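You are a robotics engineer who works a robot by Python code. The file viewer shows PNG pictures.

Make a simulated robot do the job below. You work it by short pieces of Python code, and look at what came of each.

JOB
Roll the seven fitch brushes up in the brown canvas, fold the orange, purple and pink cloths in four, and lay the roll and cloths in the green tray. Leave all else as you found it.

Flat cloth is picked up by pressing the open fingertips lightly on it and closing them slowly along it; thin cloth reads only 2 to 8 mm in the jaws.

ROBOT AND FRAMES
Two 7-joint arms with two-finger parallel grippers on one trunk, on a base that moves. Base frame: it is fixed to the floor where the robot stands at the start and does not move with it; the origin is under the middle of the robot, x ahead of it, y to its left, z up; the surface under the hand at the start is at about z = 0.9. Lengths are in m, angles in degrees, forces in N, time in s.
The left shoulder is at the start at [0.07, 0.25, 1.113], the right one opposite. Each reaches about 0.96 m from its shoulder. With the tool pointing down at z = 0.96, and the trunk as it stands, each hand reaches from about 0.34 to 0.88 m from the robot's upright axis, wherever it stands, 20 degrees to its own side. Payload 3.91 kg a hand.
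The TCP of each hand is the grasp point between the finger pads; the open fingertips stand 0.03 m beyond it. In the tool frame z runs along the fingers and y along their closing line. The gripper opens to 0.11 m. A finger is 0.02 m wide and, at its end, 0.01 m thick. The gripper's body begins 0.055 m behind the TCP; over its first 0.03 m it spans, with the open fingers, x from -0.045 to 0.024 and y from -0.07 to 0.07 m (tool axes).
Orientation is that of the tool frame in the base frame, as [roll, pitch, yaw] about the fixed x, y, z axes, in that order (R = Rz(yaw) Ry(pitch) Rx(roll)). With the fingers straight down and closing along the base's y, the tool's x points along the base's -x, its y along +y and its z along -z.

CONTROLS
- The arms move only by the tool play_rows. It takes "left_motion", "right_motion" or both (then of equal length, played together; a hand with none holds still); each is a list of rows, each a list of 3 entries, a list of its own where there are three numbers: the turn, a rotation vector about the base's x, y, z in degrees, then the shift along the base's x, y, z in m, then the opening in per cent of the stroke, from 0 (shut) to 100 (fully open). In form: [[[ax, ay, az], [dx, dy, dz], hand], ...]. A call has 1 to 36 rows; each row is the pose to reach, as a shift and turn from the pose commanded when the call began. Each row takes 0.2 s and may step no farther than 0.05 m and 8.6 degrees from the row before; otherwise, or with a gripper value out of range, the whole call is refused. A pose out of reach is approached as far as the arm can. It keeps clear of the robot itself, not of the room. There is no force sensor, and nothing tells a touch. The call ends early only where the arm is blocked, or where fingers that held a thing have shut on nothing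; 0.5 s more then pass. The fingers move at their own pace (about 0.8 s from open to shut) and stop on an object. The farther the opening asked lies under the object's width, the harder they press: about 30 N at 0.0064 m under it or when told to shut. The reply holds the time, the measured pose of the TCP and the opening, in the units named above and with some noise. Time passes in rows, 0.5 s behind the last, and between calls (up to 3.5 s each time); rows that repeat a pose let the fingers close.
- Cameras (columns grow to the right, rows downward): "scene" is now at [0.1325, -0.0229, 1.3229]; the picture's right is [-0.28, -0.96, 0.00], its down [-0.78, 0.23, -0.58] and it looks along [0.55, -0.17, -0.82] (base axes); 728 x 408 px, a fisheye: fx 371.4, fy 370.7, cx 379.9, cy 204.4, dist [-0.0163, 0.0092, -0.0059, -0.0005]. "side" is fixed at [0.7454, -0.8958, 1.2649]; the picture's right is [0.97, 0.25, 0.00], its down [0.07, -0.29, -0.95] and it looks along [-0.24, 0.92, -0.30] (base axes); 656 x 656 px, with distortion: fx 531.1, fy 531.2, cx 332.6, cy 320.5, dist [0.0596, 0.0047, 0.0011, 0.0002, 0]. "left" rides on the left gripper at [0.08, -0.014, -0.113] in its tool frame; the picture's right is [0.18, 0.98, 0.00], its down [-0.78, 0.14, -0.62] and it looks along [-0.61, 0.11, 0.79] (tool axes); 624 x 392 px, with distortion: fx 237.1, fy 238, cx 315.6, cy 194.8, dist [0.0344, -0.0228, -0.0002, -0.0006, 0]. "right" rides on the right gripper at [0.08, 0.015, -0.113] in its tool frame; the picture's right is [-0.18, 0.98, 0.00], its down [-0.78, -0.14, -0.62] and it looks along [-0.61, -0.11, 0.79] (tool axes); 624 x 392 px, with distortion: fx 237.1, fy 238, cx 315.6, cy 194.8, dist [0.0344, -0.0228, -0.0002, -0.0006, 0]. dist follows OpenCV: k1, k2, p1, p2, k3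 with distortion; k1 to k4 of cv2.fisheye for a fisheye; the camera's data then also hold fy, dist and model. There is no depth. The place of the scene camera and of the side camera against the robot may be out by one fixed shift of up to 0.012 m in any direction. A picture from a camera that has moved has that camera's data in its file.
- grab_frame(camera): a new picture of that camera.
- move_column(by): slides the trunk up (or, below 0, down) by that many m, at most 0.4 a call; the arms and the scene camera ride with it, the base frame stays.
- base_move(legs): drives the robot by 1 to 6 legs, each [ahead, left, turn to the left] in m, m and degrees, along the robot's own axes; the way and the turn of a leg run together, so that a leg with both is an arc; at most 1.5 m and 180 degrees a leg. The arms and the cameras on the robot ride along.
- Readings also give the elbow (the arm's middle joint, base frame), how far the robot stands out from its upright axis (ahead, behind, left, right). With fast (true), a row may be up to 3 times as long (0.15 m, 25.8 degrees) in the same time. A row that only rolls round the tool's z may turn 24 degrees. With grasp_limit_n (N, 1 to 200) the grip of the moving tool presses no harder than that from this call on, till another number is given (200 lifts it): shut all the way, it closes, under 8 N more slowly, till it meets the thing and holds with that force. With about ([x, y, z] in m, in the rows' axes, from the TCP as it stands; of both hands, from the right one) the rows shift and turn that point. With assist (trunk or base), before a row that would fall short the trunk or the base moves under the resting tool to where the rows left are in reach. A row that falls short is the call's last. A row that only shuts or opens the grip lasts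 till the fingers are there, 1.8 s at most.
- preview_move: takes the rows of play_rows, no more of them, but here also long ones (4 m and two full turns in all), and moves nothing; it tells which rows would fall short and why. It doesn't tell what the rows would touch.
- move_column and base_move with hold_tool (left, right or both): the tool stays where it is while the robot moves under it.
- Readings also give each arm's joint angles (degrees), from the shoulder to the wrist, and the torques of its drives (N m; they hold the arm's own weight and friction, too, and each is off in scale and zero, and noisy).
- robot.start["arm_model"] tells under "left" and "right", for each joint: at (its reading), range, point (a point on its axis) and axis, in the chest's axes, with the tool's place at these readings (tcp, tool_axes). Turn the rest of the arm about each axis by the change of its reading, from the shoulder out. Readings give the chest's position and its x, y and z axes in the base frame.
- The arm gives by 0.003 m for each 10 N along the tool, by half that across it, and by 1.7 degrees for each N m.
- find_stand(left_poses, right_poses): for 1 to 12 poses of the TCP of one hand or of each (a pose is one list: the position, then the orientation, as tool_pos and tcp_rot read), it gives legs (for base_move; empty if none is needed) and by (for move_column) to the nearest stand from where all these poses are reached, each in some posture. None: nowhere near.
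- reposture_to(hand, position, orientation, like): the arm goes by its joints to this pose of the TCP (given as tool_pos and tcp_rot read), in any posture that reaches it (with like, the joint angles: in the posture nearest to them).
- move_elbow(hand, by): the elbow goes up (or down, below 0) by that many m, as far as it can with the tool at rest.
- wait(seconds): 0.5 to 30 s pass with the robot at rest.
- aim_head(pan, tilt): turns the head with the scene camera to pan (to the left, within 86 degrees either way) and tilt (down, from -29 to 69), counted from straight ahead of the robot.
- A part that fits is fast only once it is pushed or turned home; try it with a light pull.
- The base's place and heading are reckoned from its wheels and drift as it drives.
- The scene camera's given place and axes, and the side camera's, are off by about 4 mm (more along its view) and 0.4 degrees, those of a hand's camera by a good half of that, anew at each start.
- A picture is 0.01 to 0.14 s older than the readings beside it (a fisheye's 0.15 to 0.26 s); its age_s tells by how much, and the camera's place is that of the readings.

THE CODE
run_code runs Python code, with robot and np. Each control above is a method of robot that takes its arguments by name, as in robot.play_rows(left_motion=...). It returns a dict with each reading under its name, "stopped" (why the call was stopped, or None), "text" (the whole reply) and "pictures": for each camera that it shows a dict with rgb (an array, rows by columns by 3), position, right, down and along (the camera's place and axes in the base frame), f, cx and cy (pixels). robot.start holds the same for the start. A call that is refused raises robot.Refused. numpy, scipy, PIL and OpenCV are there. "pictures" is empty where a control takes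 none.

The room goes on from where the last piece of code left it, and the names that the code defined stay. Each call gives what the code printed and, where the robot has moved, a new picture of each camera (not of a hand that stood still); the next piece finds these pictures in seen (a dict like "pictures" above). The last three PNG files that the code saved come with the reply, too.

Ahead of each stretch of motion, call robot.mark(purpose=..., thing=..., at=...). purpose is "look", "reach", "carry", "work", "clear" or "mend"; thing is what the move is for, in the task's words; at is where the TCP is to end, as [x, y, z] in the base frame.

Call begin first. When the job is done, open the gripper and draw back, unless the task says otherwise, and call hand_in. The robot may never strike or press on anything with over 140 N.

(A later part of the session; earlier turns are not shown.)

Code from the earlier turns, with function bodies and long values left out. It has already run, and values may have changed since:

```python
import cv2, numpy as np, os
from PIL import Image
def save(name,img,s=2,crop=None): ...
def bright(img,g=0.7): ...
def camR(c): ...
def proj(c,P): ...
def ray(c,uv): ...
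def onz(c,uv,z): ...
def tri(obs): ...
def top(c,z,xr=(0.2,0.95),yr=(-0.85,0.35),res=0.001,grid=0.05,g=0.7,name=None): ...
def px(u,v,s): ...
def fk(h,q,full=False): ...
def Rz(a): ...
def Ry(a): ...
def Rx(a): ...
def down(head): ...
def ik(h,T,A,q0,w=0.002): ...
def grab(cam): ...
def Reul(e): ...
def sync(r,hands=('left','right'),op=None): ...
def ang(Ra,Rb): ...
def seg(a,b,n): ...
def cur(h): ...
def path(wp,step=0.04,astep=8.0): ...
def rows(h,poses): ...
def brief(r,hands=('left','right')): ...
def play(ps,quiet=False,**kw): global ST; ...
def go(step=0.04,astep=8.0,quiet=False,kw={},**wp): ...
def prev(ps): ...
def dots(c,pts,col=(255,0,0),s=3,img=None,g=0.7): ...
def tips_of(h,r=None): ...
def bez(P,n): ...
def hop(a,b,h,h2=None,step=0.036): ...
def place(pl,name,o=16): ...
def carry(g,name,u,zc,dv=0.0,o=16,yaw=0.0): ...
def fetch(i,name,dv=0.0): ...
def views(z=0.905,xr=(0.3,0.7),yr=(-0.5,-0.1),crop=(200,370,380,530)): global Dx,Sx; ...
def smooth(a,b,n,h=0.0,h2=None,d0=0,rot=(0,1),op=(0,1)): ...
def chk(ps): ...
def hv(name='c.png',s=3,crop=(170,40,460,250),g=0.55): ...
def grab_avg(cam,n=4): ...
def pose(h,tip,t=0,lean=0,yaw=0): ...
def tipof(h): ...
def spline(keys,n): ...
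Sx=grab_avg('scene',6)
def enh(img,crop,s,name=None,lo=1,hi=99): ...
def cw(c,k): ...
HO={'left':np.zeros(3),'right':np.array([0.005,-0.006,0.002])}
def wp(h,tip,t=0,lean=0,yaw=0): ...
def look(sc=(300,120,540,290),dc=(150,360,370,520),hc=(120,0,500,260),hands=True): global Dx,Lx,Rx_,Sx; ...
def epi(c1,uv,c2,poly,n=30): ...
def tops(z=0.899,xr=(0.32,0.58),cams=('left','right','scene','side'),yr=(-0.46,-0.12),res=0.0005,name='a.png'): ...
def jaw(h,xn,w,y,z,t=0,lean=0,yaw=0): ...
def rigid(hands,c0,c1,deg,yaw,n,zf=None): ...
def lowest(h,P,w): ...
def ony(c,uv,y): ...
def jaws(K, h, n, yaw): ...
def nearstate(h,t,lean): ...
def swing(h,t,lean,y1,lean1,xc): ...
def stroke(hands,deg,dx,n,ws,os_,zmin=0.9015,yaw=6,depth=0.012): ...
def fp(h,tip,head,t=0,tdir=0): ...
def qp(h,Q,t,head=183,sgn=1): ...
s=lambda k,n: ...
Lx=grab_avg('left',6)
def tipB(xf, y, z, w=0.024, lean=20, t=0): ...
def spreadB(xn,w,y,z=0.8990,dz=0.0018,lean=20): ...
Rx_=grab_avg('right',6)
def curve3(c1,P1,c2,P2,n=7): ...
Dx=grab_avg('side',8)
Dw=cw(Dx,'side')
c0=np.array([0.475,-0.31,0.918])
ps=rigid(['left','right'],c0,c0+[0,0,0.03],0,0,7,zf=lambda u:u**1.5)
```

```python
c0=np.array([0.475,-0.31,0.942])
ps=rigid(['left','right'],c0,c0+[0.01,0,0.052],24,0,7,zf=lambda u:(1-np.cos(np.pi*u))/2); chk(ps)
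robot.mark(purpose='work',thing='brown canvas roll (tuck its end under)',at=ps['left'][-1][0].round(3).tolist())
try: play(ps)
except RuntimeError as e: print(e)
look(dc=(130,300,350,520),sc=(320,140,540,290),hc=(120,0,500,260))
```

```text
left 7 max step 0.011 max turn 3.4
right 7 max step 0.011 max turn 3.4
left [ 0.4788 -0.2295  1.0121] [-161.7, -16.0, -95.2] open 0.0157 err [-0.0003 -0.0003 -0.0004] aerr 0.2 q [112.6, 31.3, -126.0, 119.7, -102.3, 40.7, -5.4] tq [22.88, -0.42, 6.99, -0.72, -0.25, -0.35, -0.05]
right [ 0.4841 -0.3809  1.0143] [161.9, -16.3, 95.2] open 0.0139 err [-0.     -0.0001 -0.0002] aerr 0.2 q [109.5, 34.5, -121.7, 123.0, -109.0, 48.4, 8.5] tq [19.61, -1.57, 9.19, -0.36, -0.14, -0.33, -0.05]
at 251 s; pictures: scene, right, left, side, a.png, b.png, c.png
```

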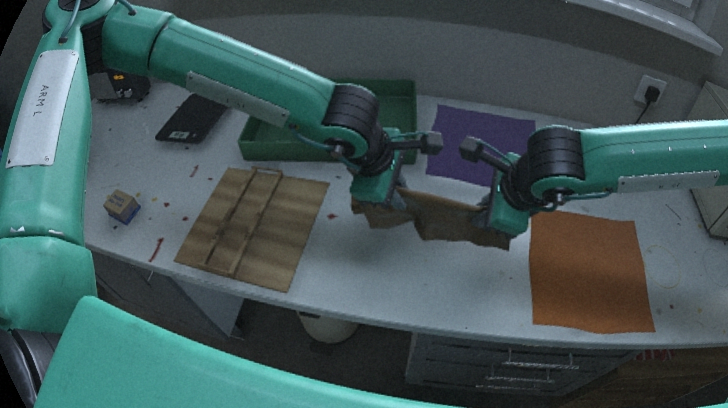

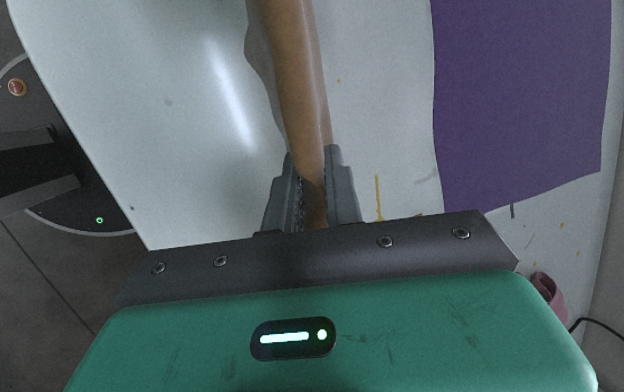

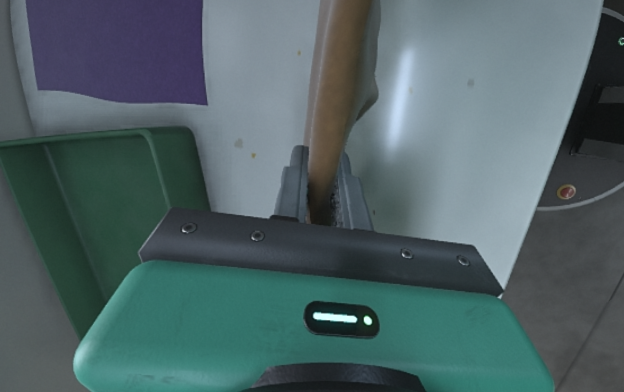

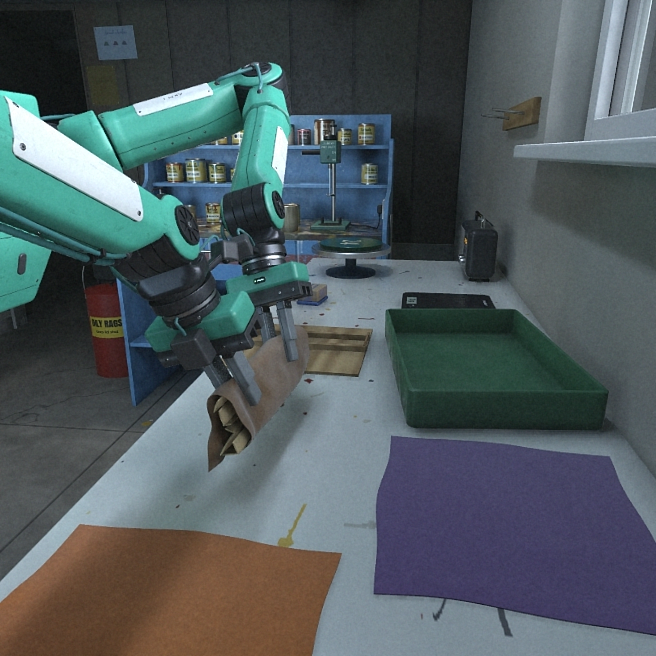

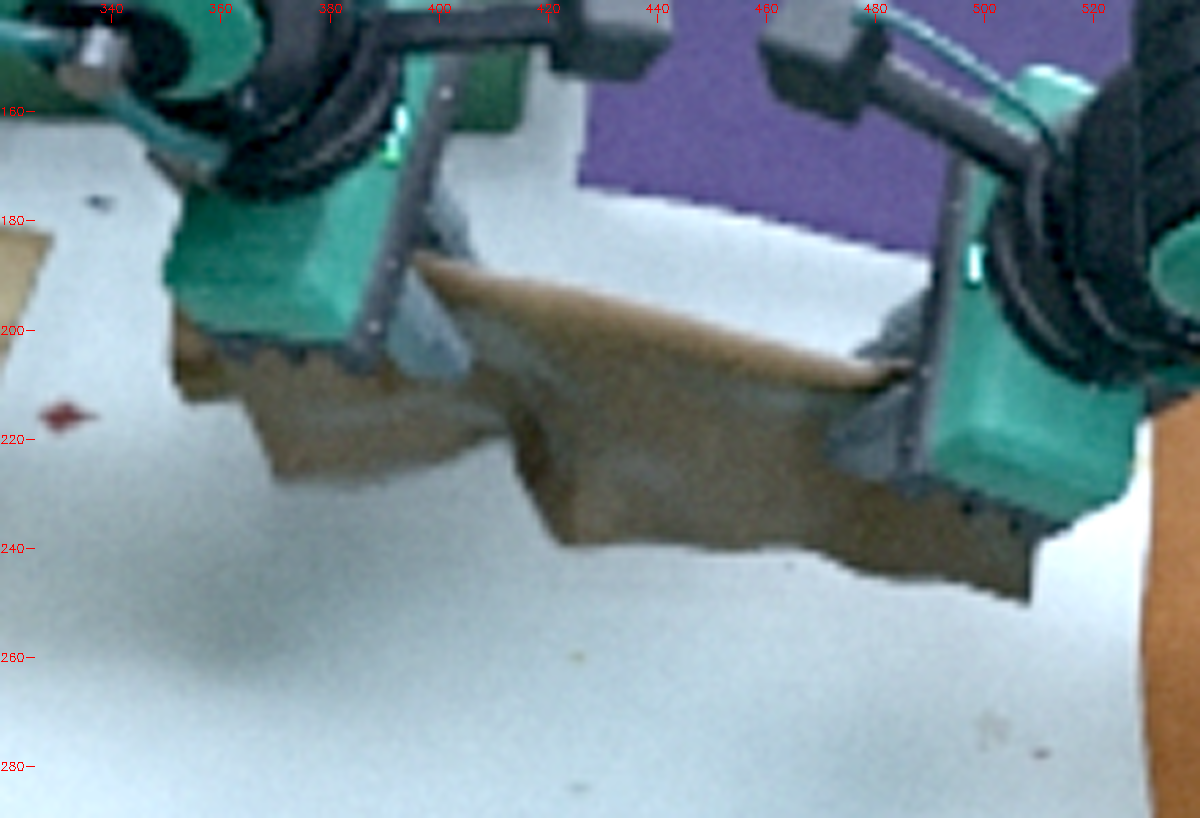

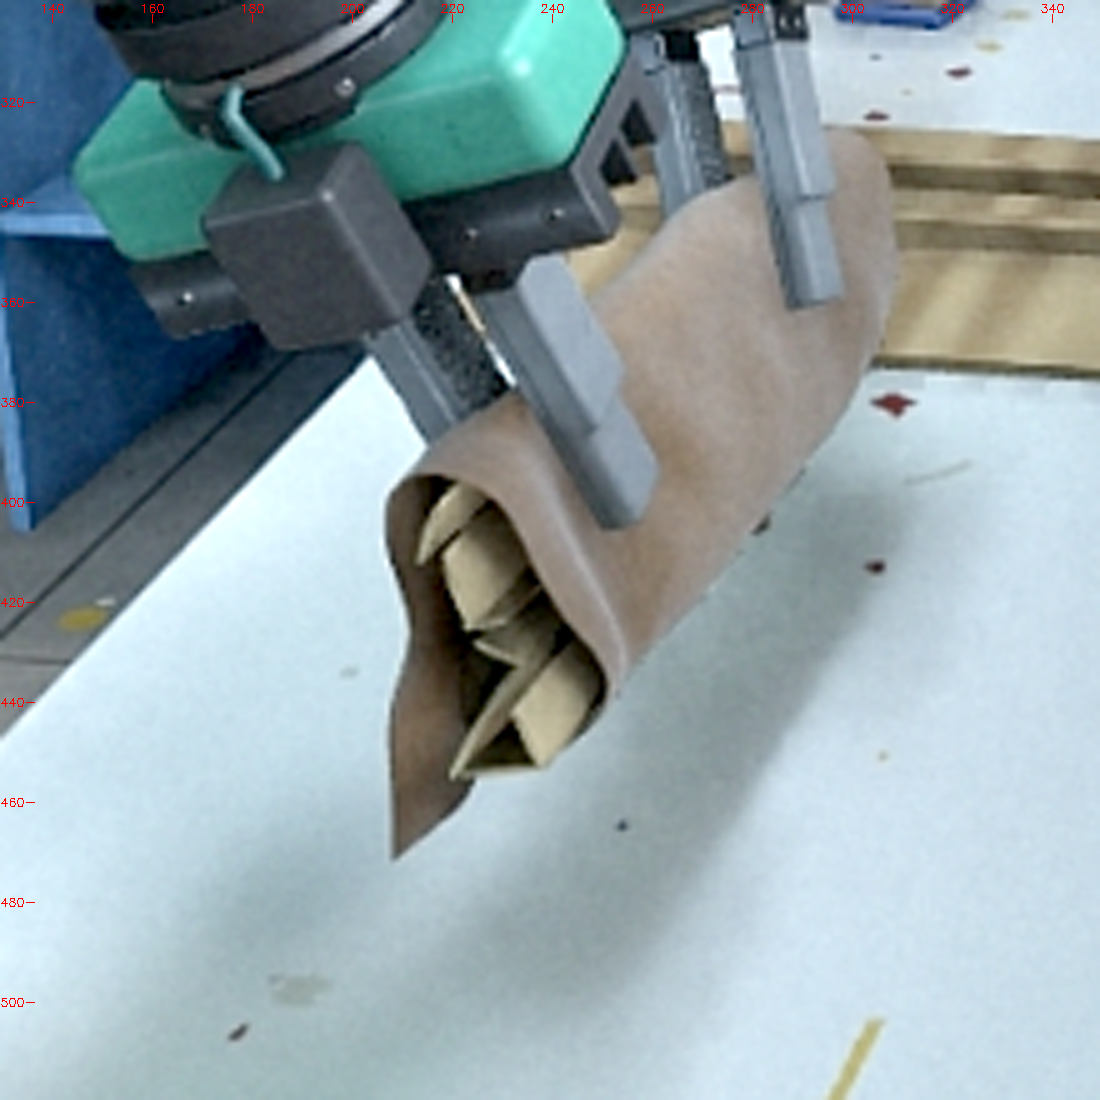

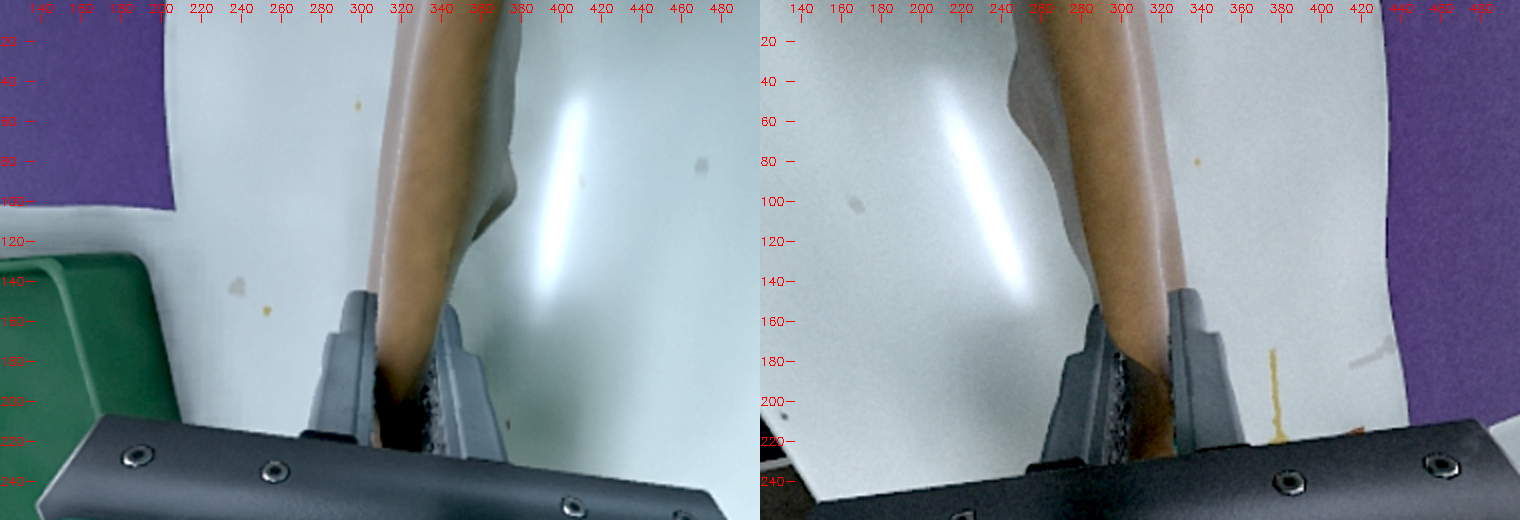

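```python
Lw,Rw,Sw,Dw=cw(Lx,'left'),cw(Rx_,'right'),cw(Sx,'scene'),cw(Dx,'side')
print('corner',tri([(Sw,(508,250)),(Dw,(208.3,471))]))
for uv in [(235,453),(220,455),(252,437),(215,394)]: print(ony(Dw,uv,-0.43).round(3))
for uv in [(422,239),(467,240),(412,219),(370,228),(380,229)]: print(uv,[onz(Sw,uv,z).round(3).tolist() for z in (0.92,0.935,0.95,0.965)])
print(tipof('left'),tipof('right')-HO['right'])
```

```text
corner (array([ 0.4688, -0.4365,  0.9332]), [0.0017, 0.0017])
[ 0.497 -0.43   0.954]
[ 0.479 -0.43   0.949]
[ 0.517 -0.43   0.976]
[ 0.478 -0.43   1.022]
(422, 239) [[0.46, -0.282, 0.92], [0.449, -0.283, 0.935], [0.439, -0.285, 0.95], [0.428, -0.286, 0.965]]
(467, 240) [[0.481, -0.361, 0.92], [0.47, -0.36, 0.935], [0.459, -0.359, 0.95], [0.448, -0.358, 0.965]]
(412, 219) [[0.498, -0.254, 0.92], [0.486, -0.256, 0.935], [0.475, -0.258, 0.95], [0.463, -0.26, 0.965]]
(370, 228) [[0.456, -0.187, 0.92], [0.445, -0.191, 0.935], [0.435, -0.195, 0.95], [0.425, -0.198, 0.965]]
(380, 229) [[0.459, -0.205, 0.92], [0.449, -0.208, 0.935], [0.438, -0.211, 0.95], [0.428, -0.215, 0.965]]
[ 0.4877 -0.238   0.9851] [ 0.4877 -0.366   0.9851]
at 251 s; pictures: none, as the robot has not moved
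```

```python
def rollposes(K,n,ys={'left':-0.238,'right':-0.366},lean=17,yaw=0):
    return {h:[wp(h,[k[0],ys[h],k[1]],k[2],lean,yaw)+(k[3],) for k in spline(K,n)] for h in ys}
K=[(0.4877,0.985,17.5,0),(0.513,0.968,24,0),(0.520,0.948,27,0),(0.497,0.940,27,0),(0.468,0.937,26,0),(0.442,0.932,23,0),(0.428,0.925,20,0)]
ps=rollposes(K,14); chk(ps); r=prev(ps)
if 'every row' in r['text']:
    robot.mark(purpose='work',thing='brown canvas roll (tuck its end under)',at=ps['left'][-1][0].round(3).tolist())
    try: play(ps)
    except RuntimeError as e: print(e)
look(dc=(110,320,330,520),sc=(320,170,540,320),hc=(120,0,500,260))
```

```text
left 14 max step 0.014 max turn 3.3
right 14 max step 0.014 max turn 3.3
every row is in reach
left [ 0.418  -0.2294  0.9541] [-158.9, -15.6, -96.3] open 0.0158 err [-0.0002 -0.0002  0.0021] aerr 0.5 q [103.2, 33.4, -126.5, 128.5, -126.9, 45.6, 12.1] tq [18.19, -0.31, 4.33, 2.03, 0.04, -0.05, 0.02]
right [ 0.4229 -0.3807  0.956 ] [158.6, -15.8, 96.1] open 0.0139 err [-0.0003  0.0001  0.002 ] aerr 0.6 q [99.8, 33.3, -122.6, 131.1, -131.2, 55.2, 25.3] tq [15.65, -0.84, 5.51, 1.91, 0.53, -0.33, 0.02]
at 255 s; pictures: scene, right, left, side, a.png, b.png, c.png
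```

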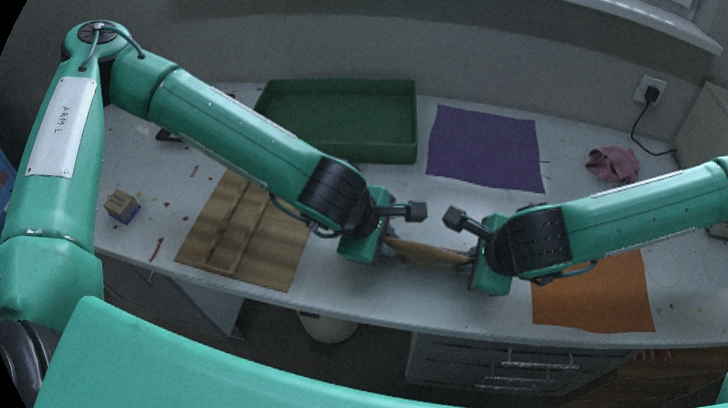

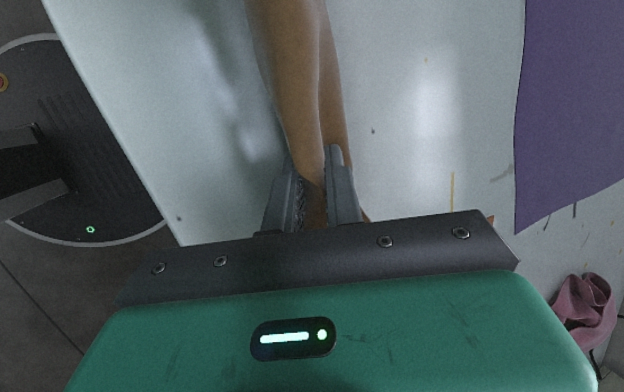

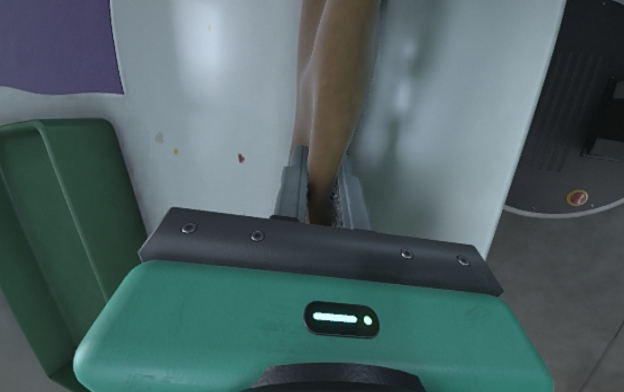

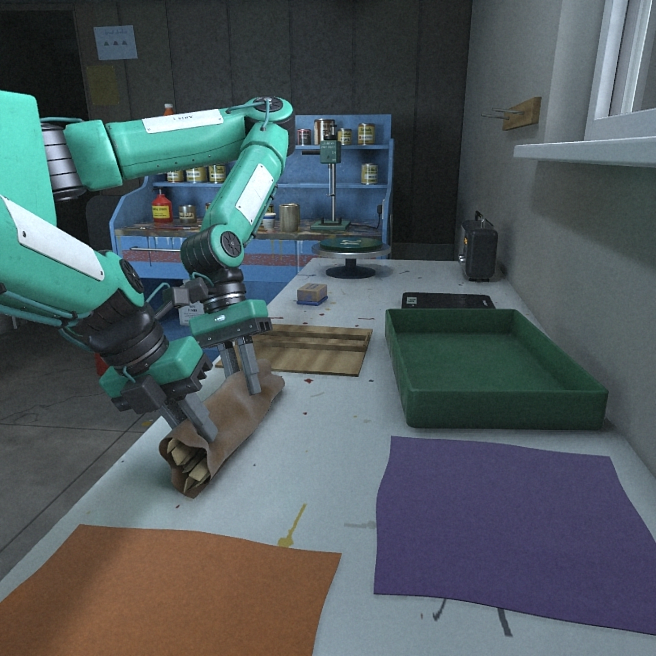

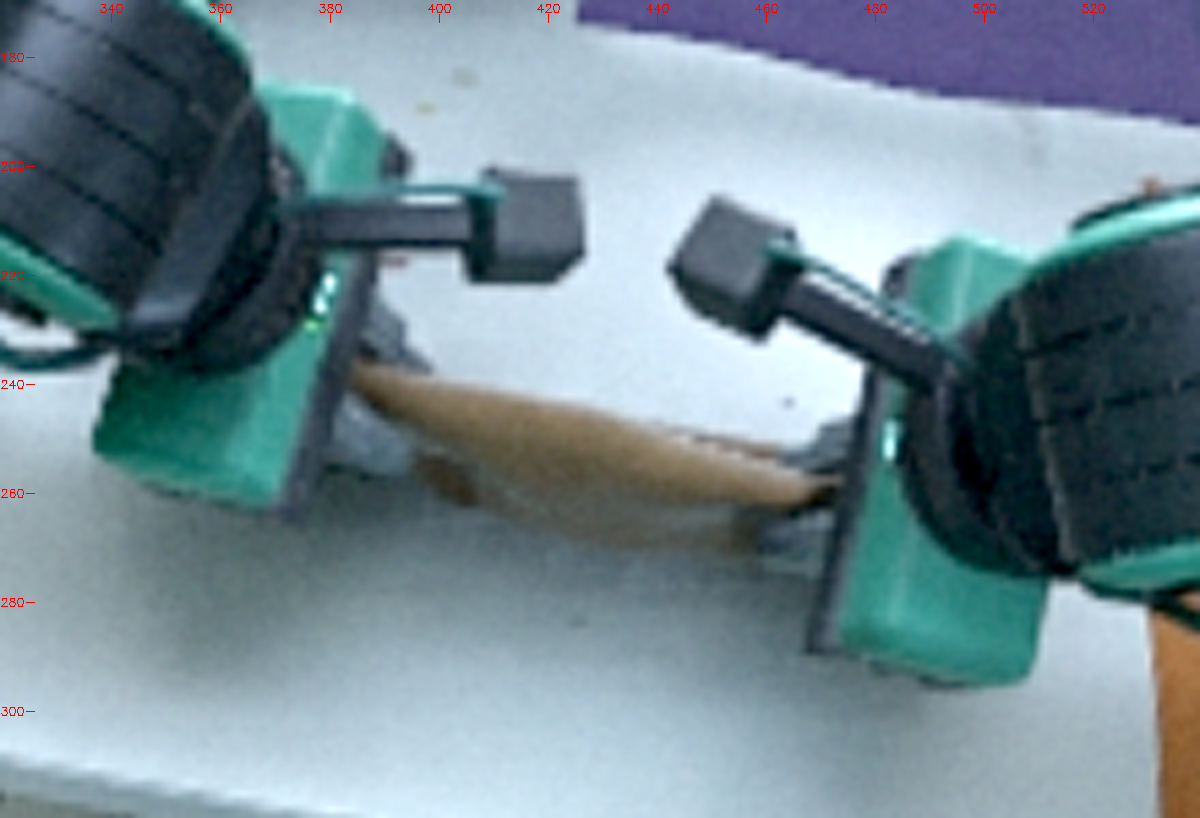

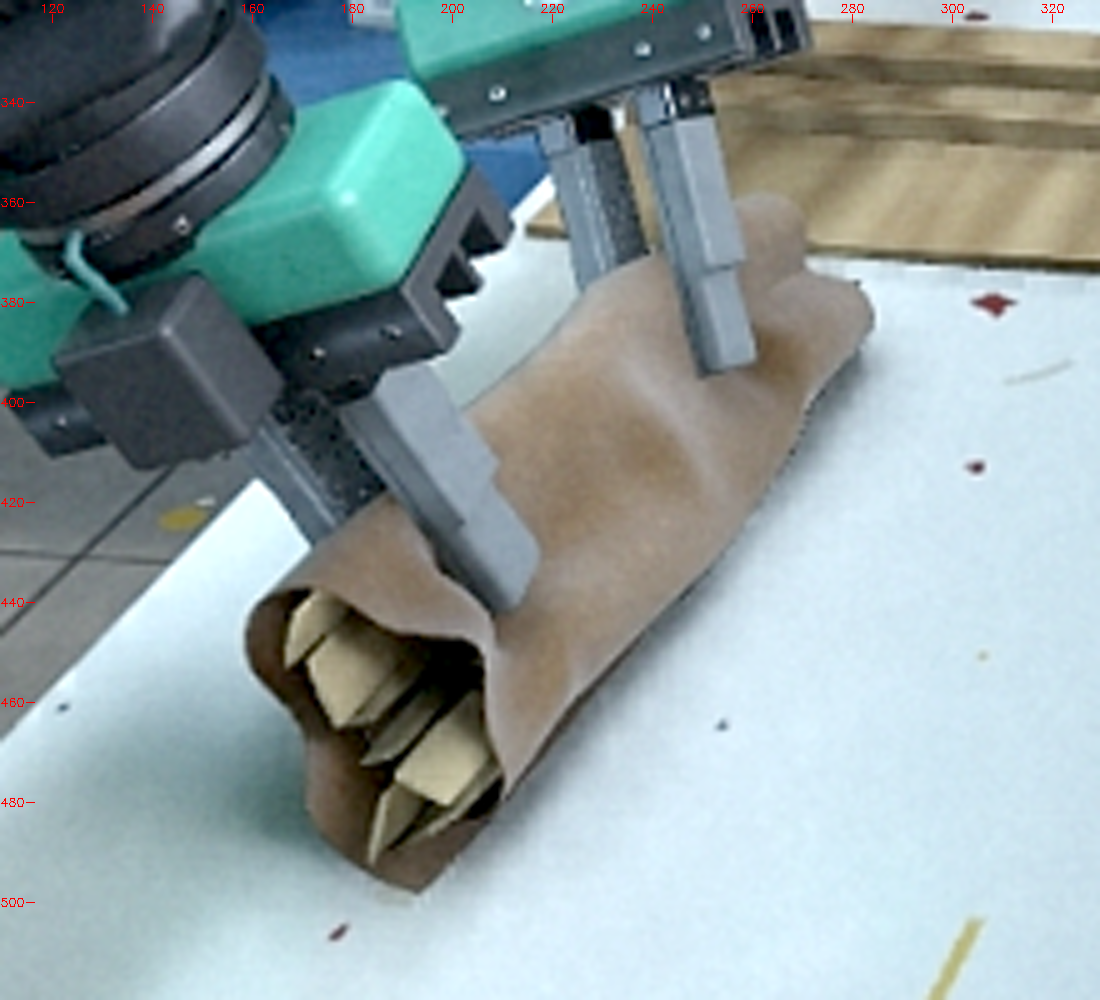

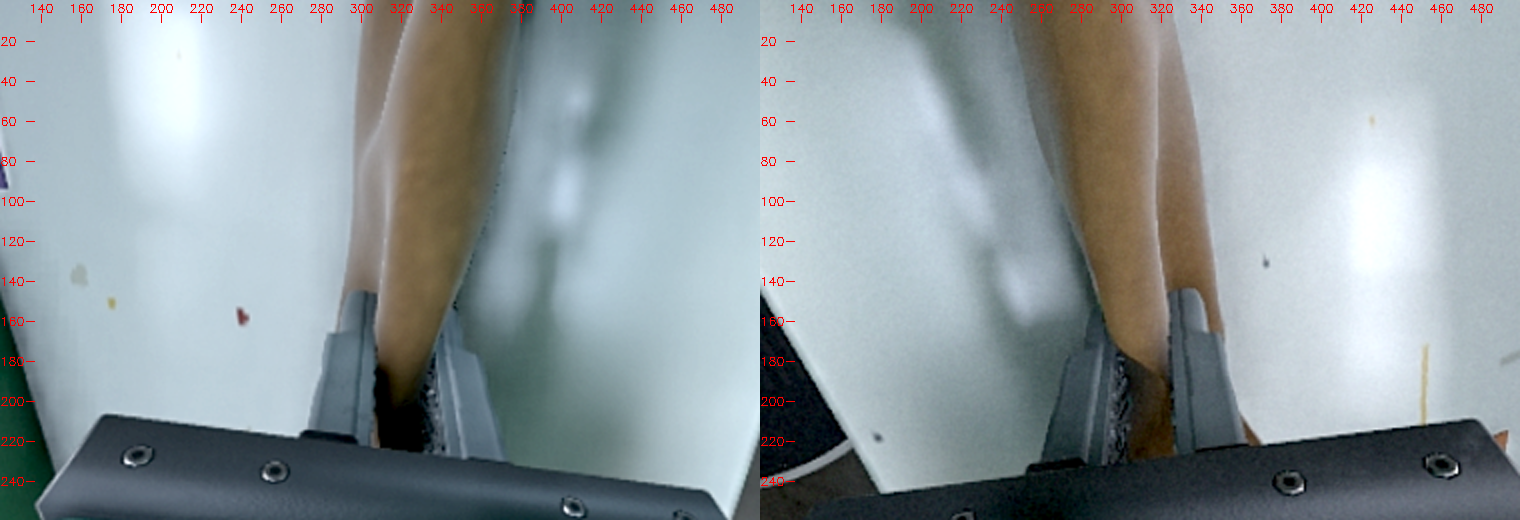

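```python
K=[(0.428,0.925,20,14),(0.429,0.924,15,24),(0.430,0.918,9,36),(0.431,0.912,4,48),(0.431,0.910,0,62),(0.431,0.915,0,76),(0.431,0.95,0,80),(0.431,0.99,0,80)]
ps=rollposes(K,18); chk(ps)
robot.mark(purpose='clear',thing='brown canvas roll',at=ps['left'][-1][0].round(3).tolist())
try: play(ps,grasp_limit_n=200)
except RuntimeError as e: print(e)
look(dc=(110,340,310,520),sc=(320,190,540,330),hc=(120,0,500,260))
```

```text
left 18 max step 0.017 max turn 2.4
right 18 max step 0.017 max turn 2.4
left [ 0.4309 -0.2292  1.0191] [180.0, -17.2, -89.8] open 0.088 err [-0.0001  0.      0.0004] aerr 0.3 q [109.0, 34.4, -119.0, 118.9, -78.5, 50.6, -19.0] tq [20.99, -1.41, 6.88, -0.34, 0.04, -0.31, -0.08]
right [ 0.4362 -0.3812  1.0212] [-179.8, -16.9, 89.9] open 0.0881 err [ 0.0002 -0.0004  0.0005] aerr 0.2 q [109.1, 35.7, -118.5, 122.2, -84.3, 50.7, -3.5] tq [18.3, -1.43, 8.74, -0.88, 0.08, -0.49, -0.06]
at 259 s; pictures: scene, right, left, side, a.png, b.png, c.png
```

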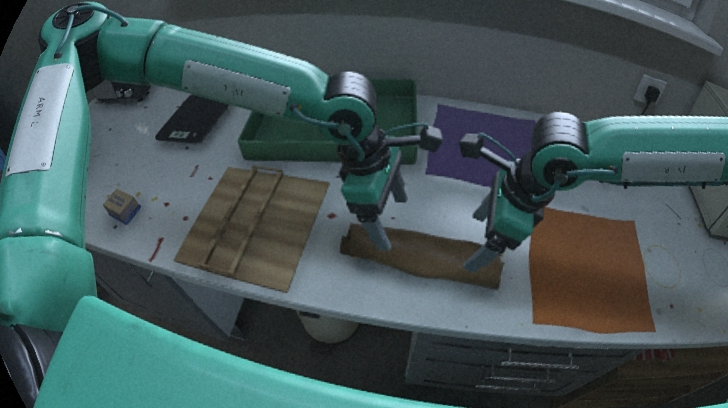

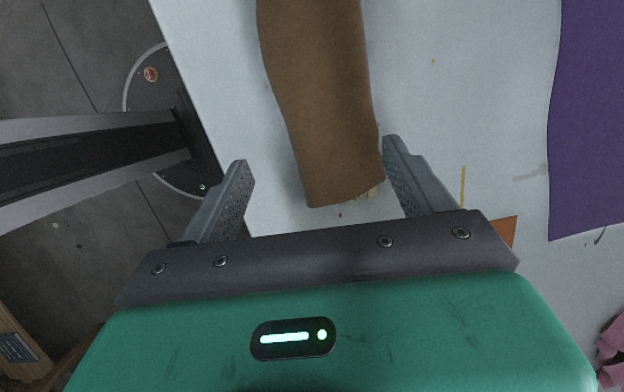

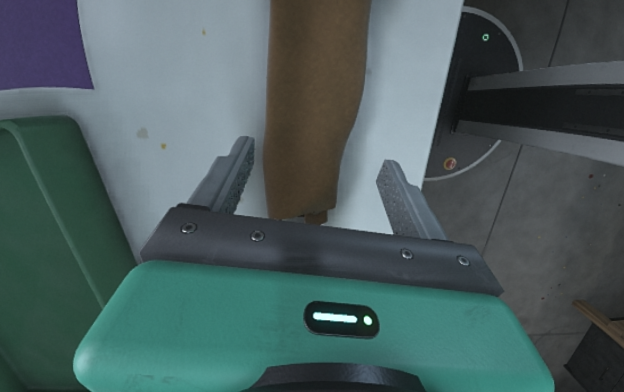

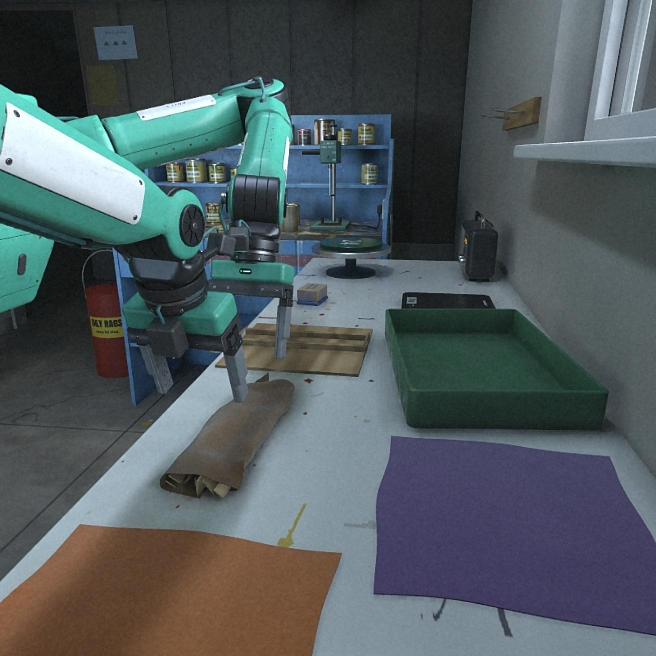

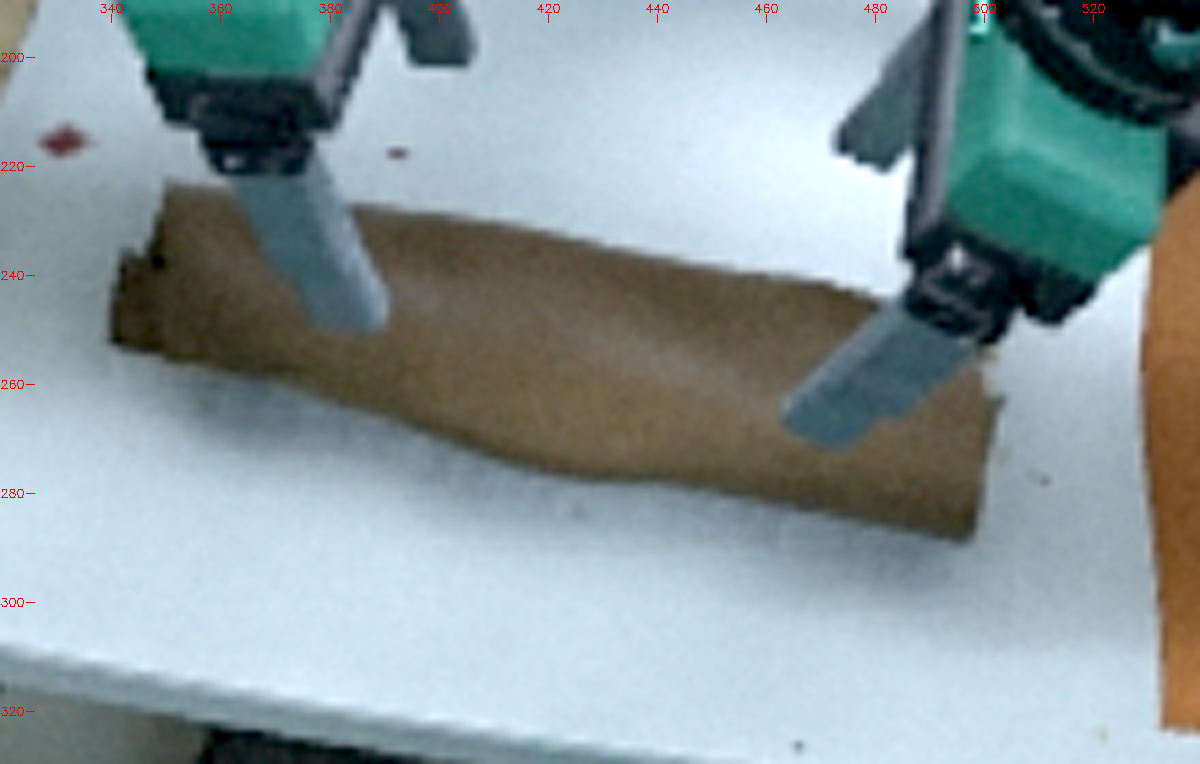

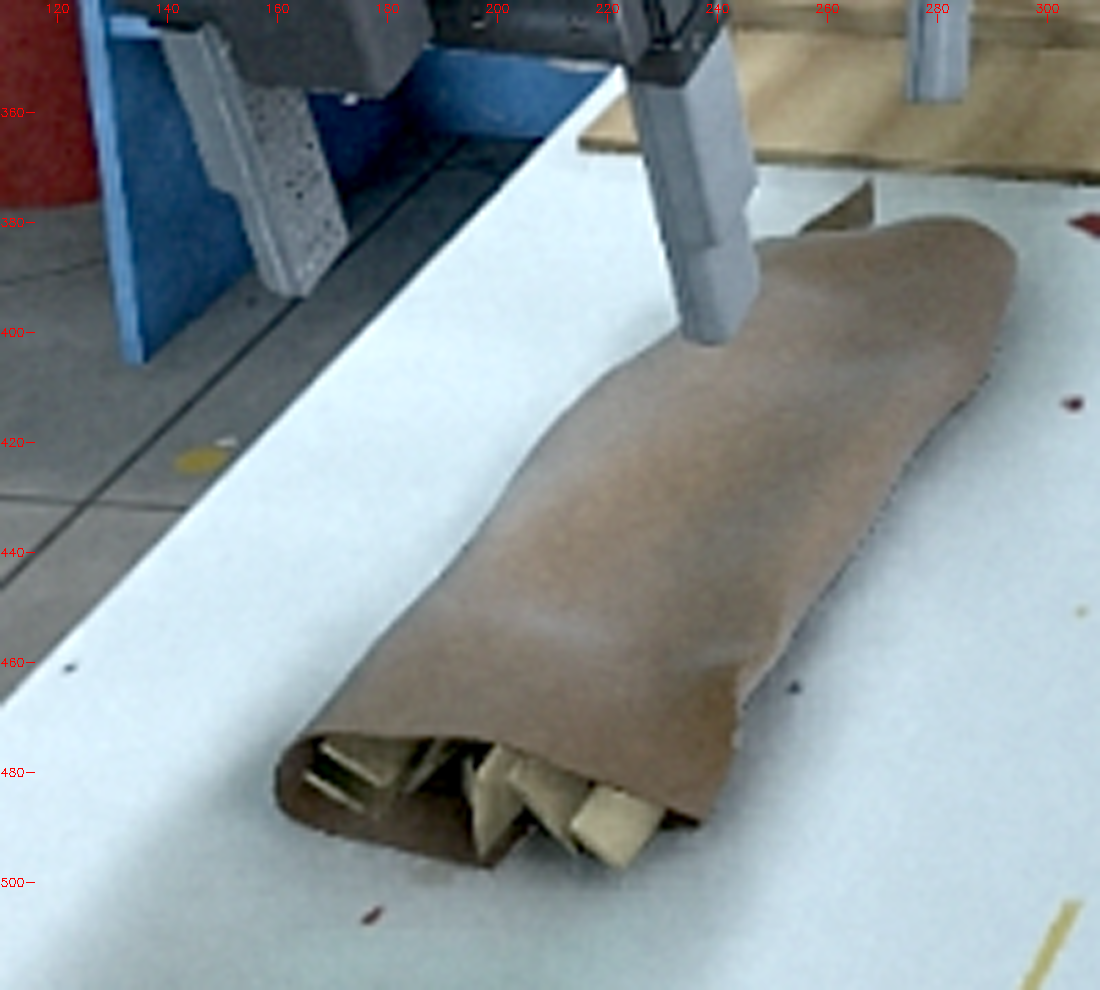

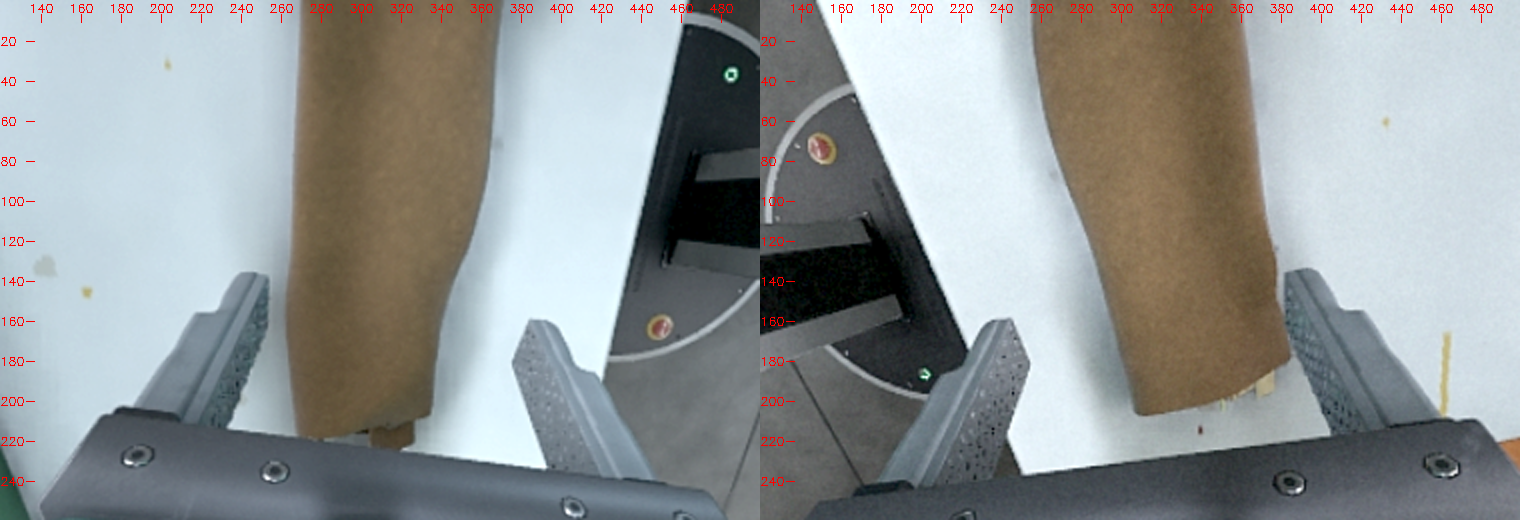

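```python
Lx=grab_avg('left',6); Dx=grab_avg('side',8); Sx=grab_avg('scene',8); Rx_=grab_avg('right',5)
tops(z=0.91,xr=(0.36,0.52),yr=(-0.46,-0.12),name='a.png')
Image.fromarray(np.hstack([enh(Lx['rgb'],(255,180,355,240),8,hi=70),enh(Sx['rgb'],(330,215,390,275),8,hi=70)])).save('b.png')
enh(Dx['rgb'],(150,455,255,510),11,'c.png',hi=70)
Lw,Rw,Sw,Dw=cw(Lx,'left'),cw(Rx_,'right'),cw(Sx,'scene'),cw(Dx,'side')
print('T corner',tri([(Sw,(342,236)),(Dw,(267.5,372.5))]))
for uv in [(160,483),(180,473),(238,488),(199,497)]: print(ony(Dw,uv,-0.43).round(3))
```

```text
T corner (array([ 0.4225, -0.1457,  0.9228]), [0.0009, 0.0009])
[ 0.402 -0.43   0.902]
[ 0.428 -0.43   0.919]
[ 0.498 -0.43   0.911]
[ 0.45  -0.43   0.892]
at 259 s; pictures: a.png, b.png, c.png
```

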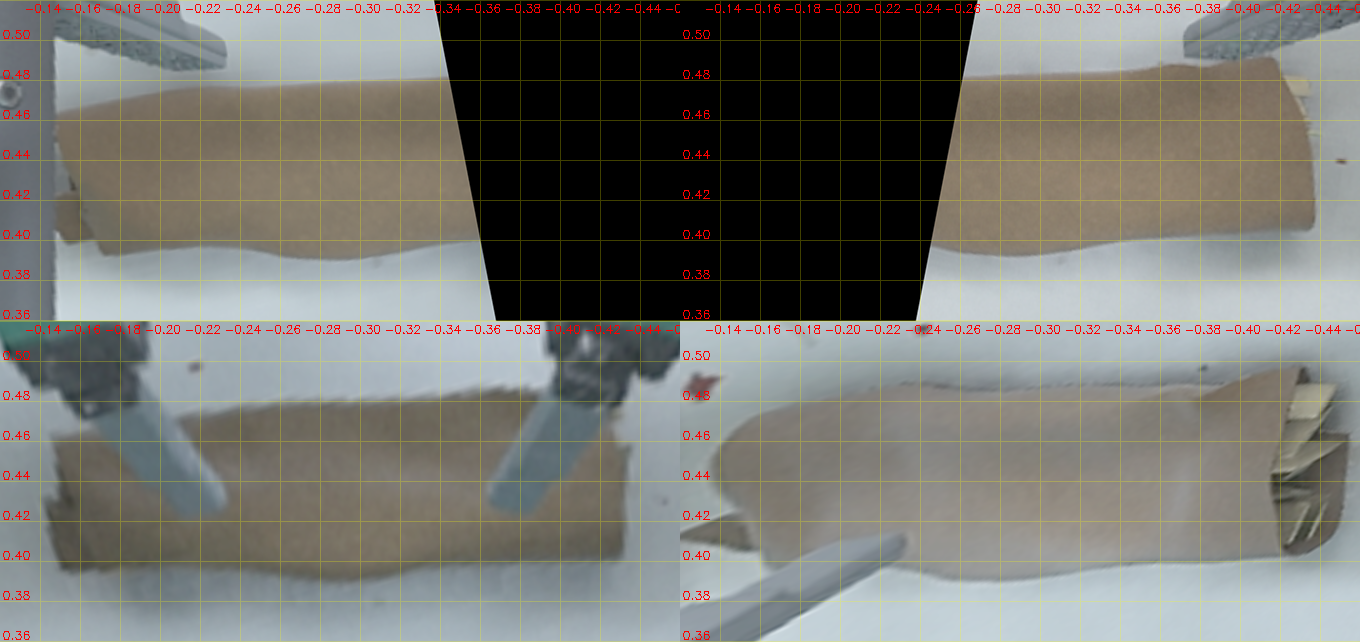

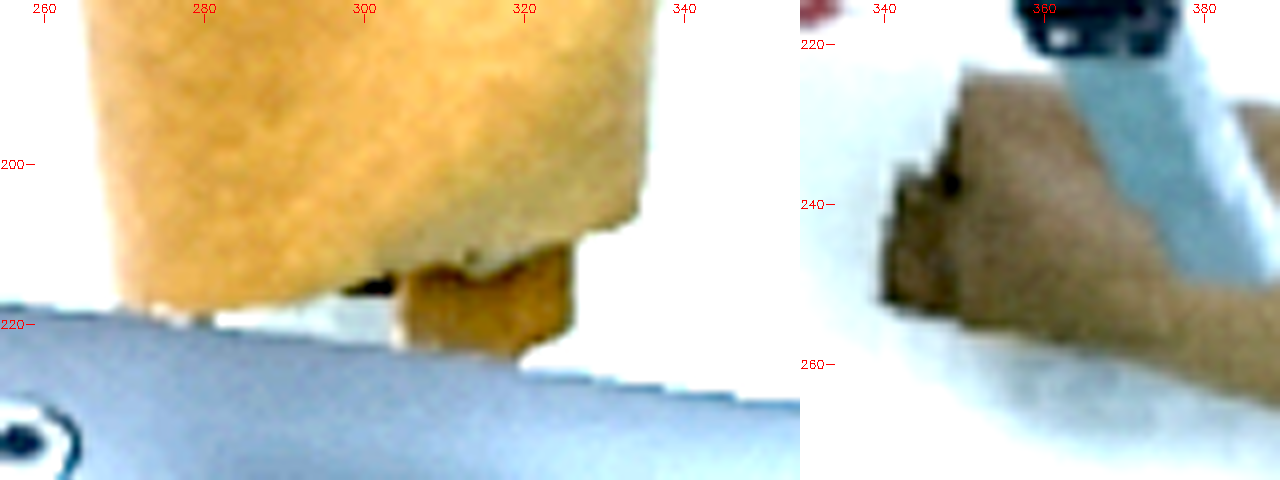

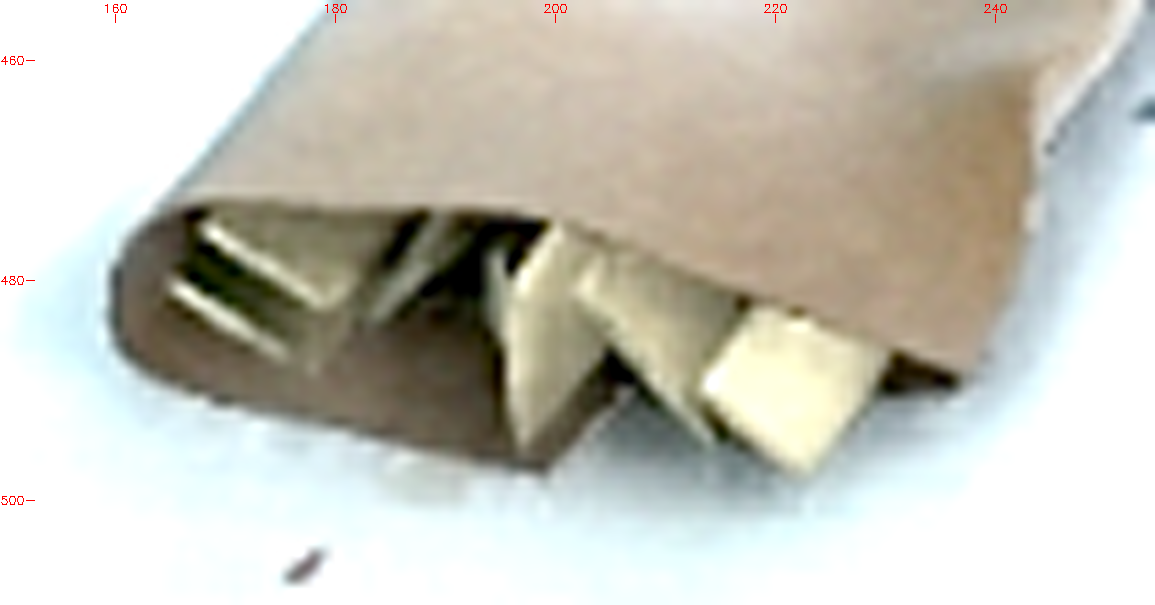

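```python
K=[(0.431,0.99,0,80),(0.437,0.96,0,98),(0.440,0.925,0,100),(0.440,0.9035,0,100),(0.448,0.9025,0,80),(0.466,0.9025,0,55),(0.49,0.9025,0,42)]
ps=rollposes(K,14); chk(ps)
robot.mark(purpose='mend',thing='brown canvas roll (slide it back to rewind it)',at=ps['left'][-1][0].round(3).tolist())
try: play(ps)
except RuntimeError as e: print(e)
look(dc=(130,330,350,520),sc=(320,170,540,320),hc=(120,0,500,260))
```

```text
left 14 max step 0.016 max turn 0.0
right 14 max step 0.016 max turn 0.0
left [ 0.4898 -0.2288  0.9313] [179.8, -17.1, -89.9] open 0.0465 err [-0.0002  0.0004  0.0001] aerr 0.2 q [98.8, 29.2, -121.7, 105.0, -80.6, 46.1, -27.0] tq [24.44, 0.52, 7.38, 0.53, 0.06, -0.31, 0.0]
right [ 0.4949 -0.3813  0.9338] [180.0, -17.1, 90.1] open 0.0444 err [-0.0001 -0.0005  0.0006] aerr 0.1 q [99.2, 32.4, -121.9, 109.4, -87.7, 45.2, -11.8] tq [20.31, -0.01, 8.68, 0.26, 0.03, -0.46, 0.02]
at 262 s; pictures: scene, right, left, side, a.png, b.png, c.png
```

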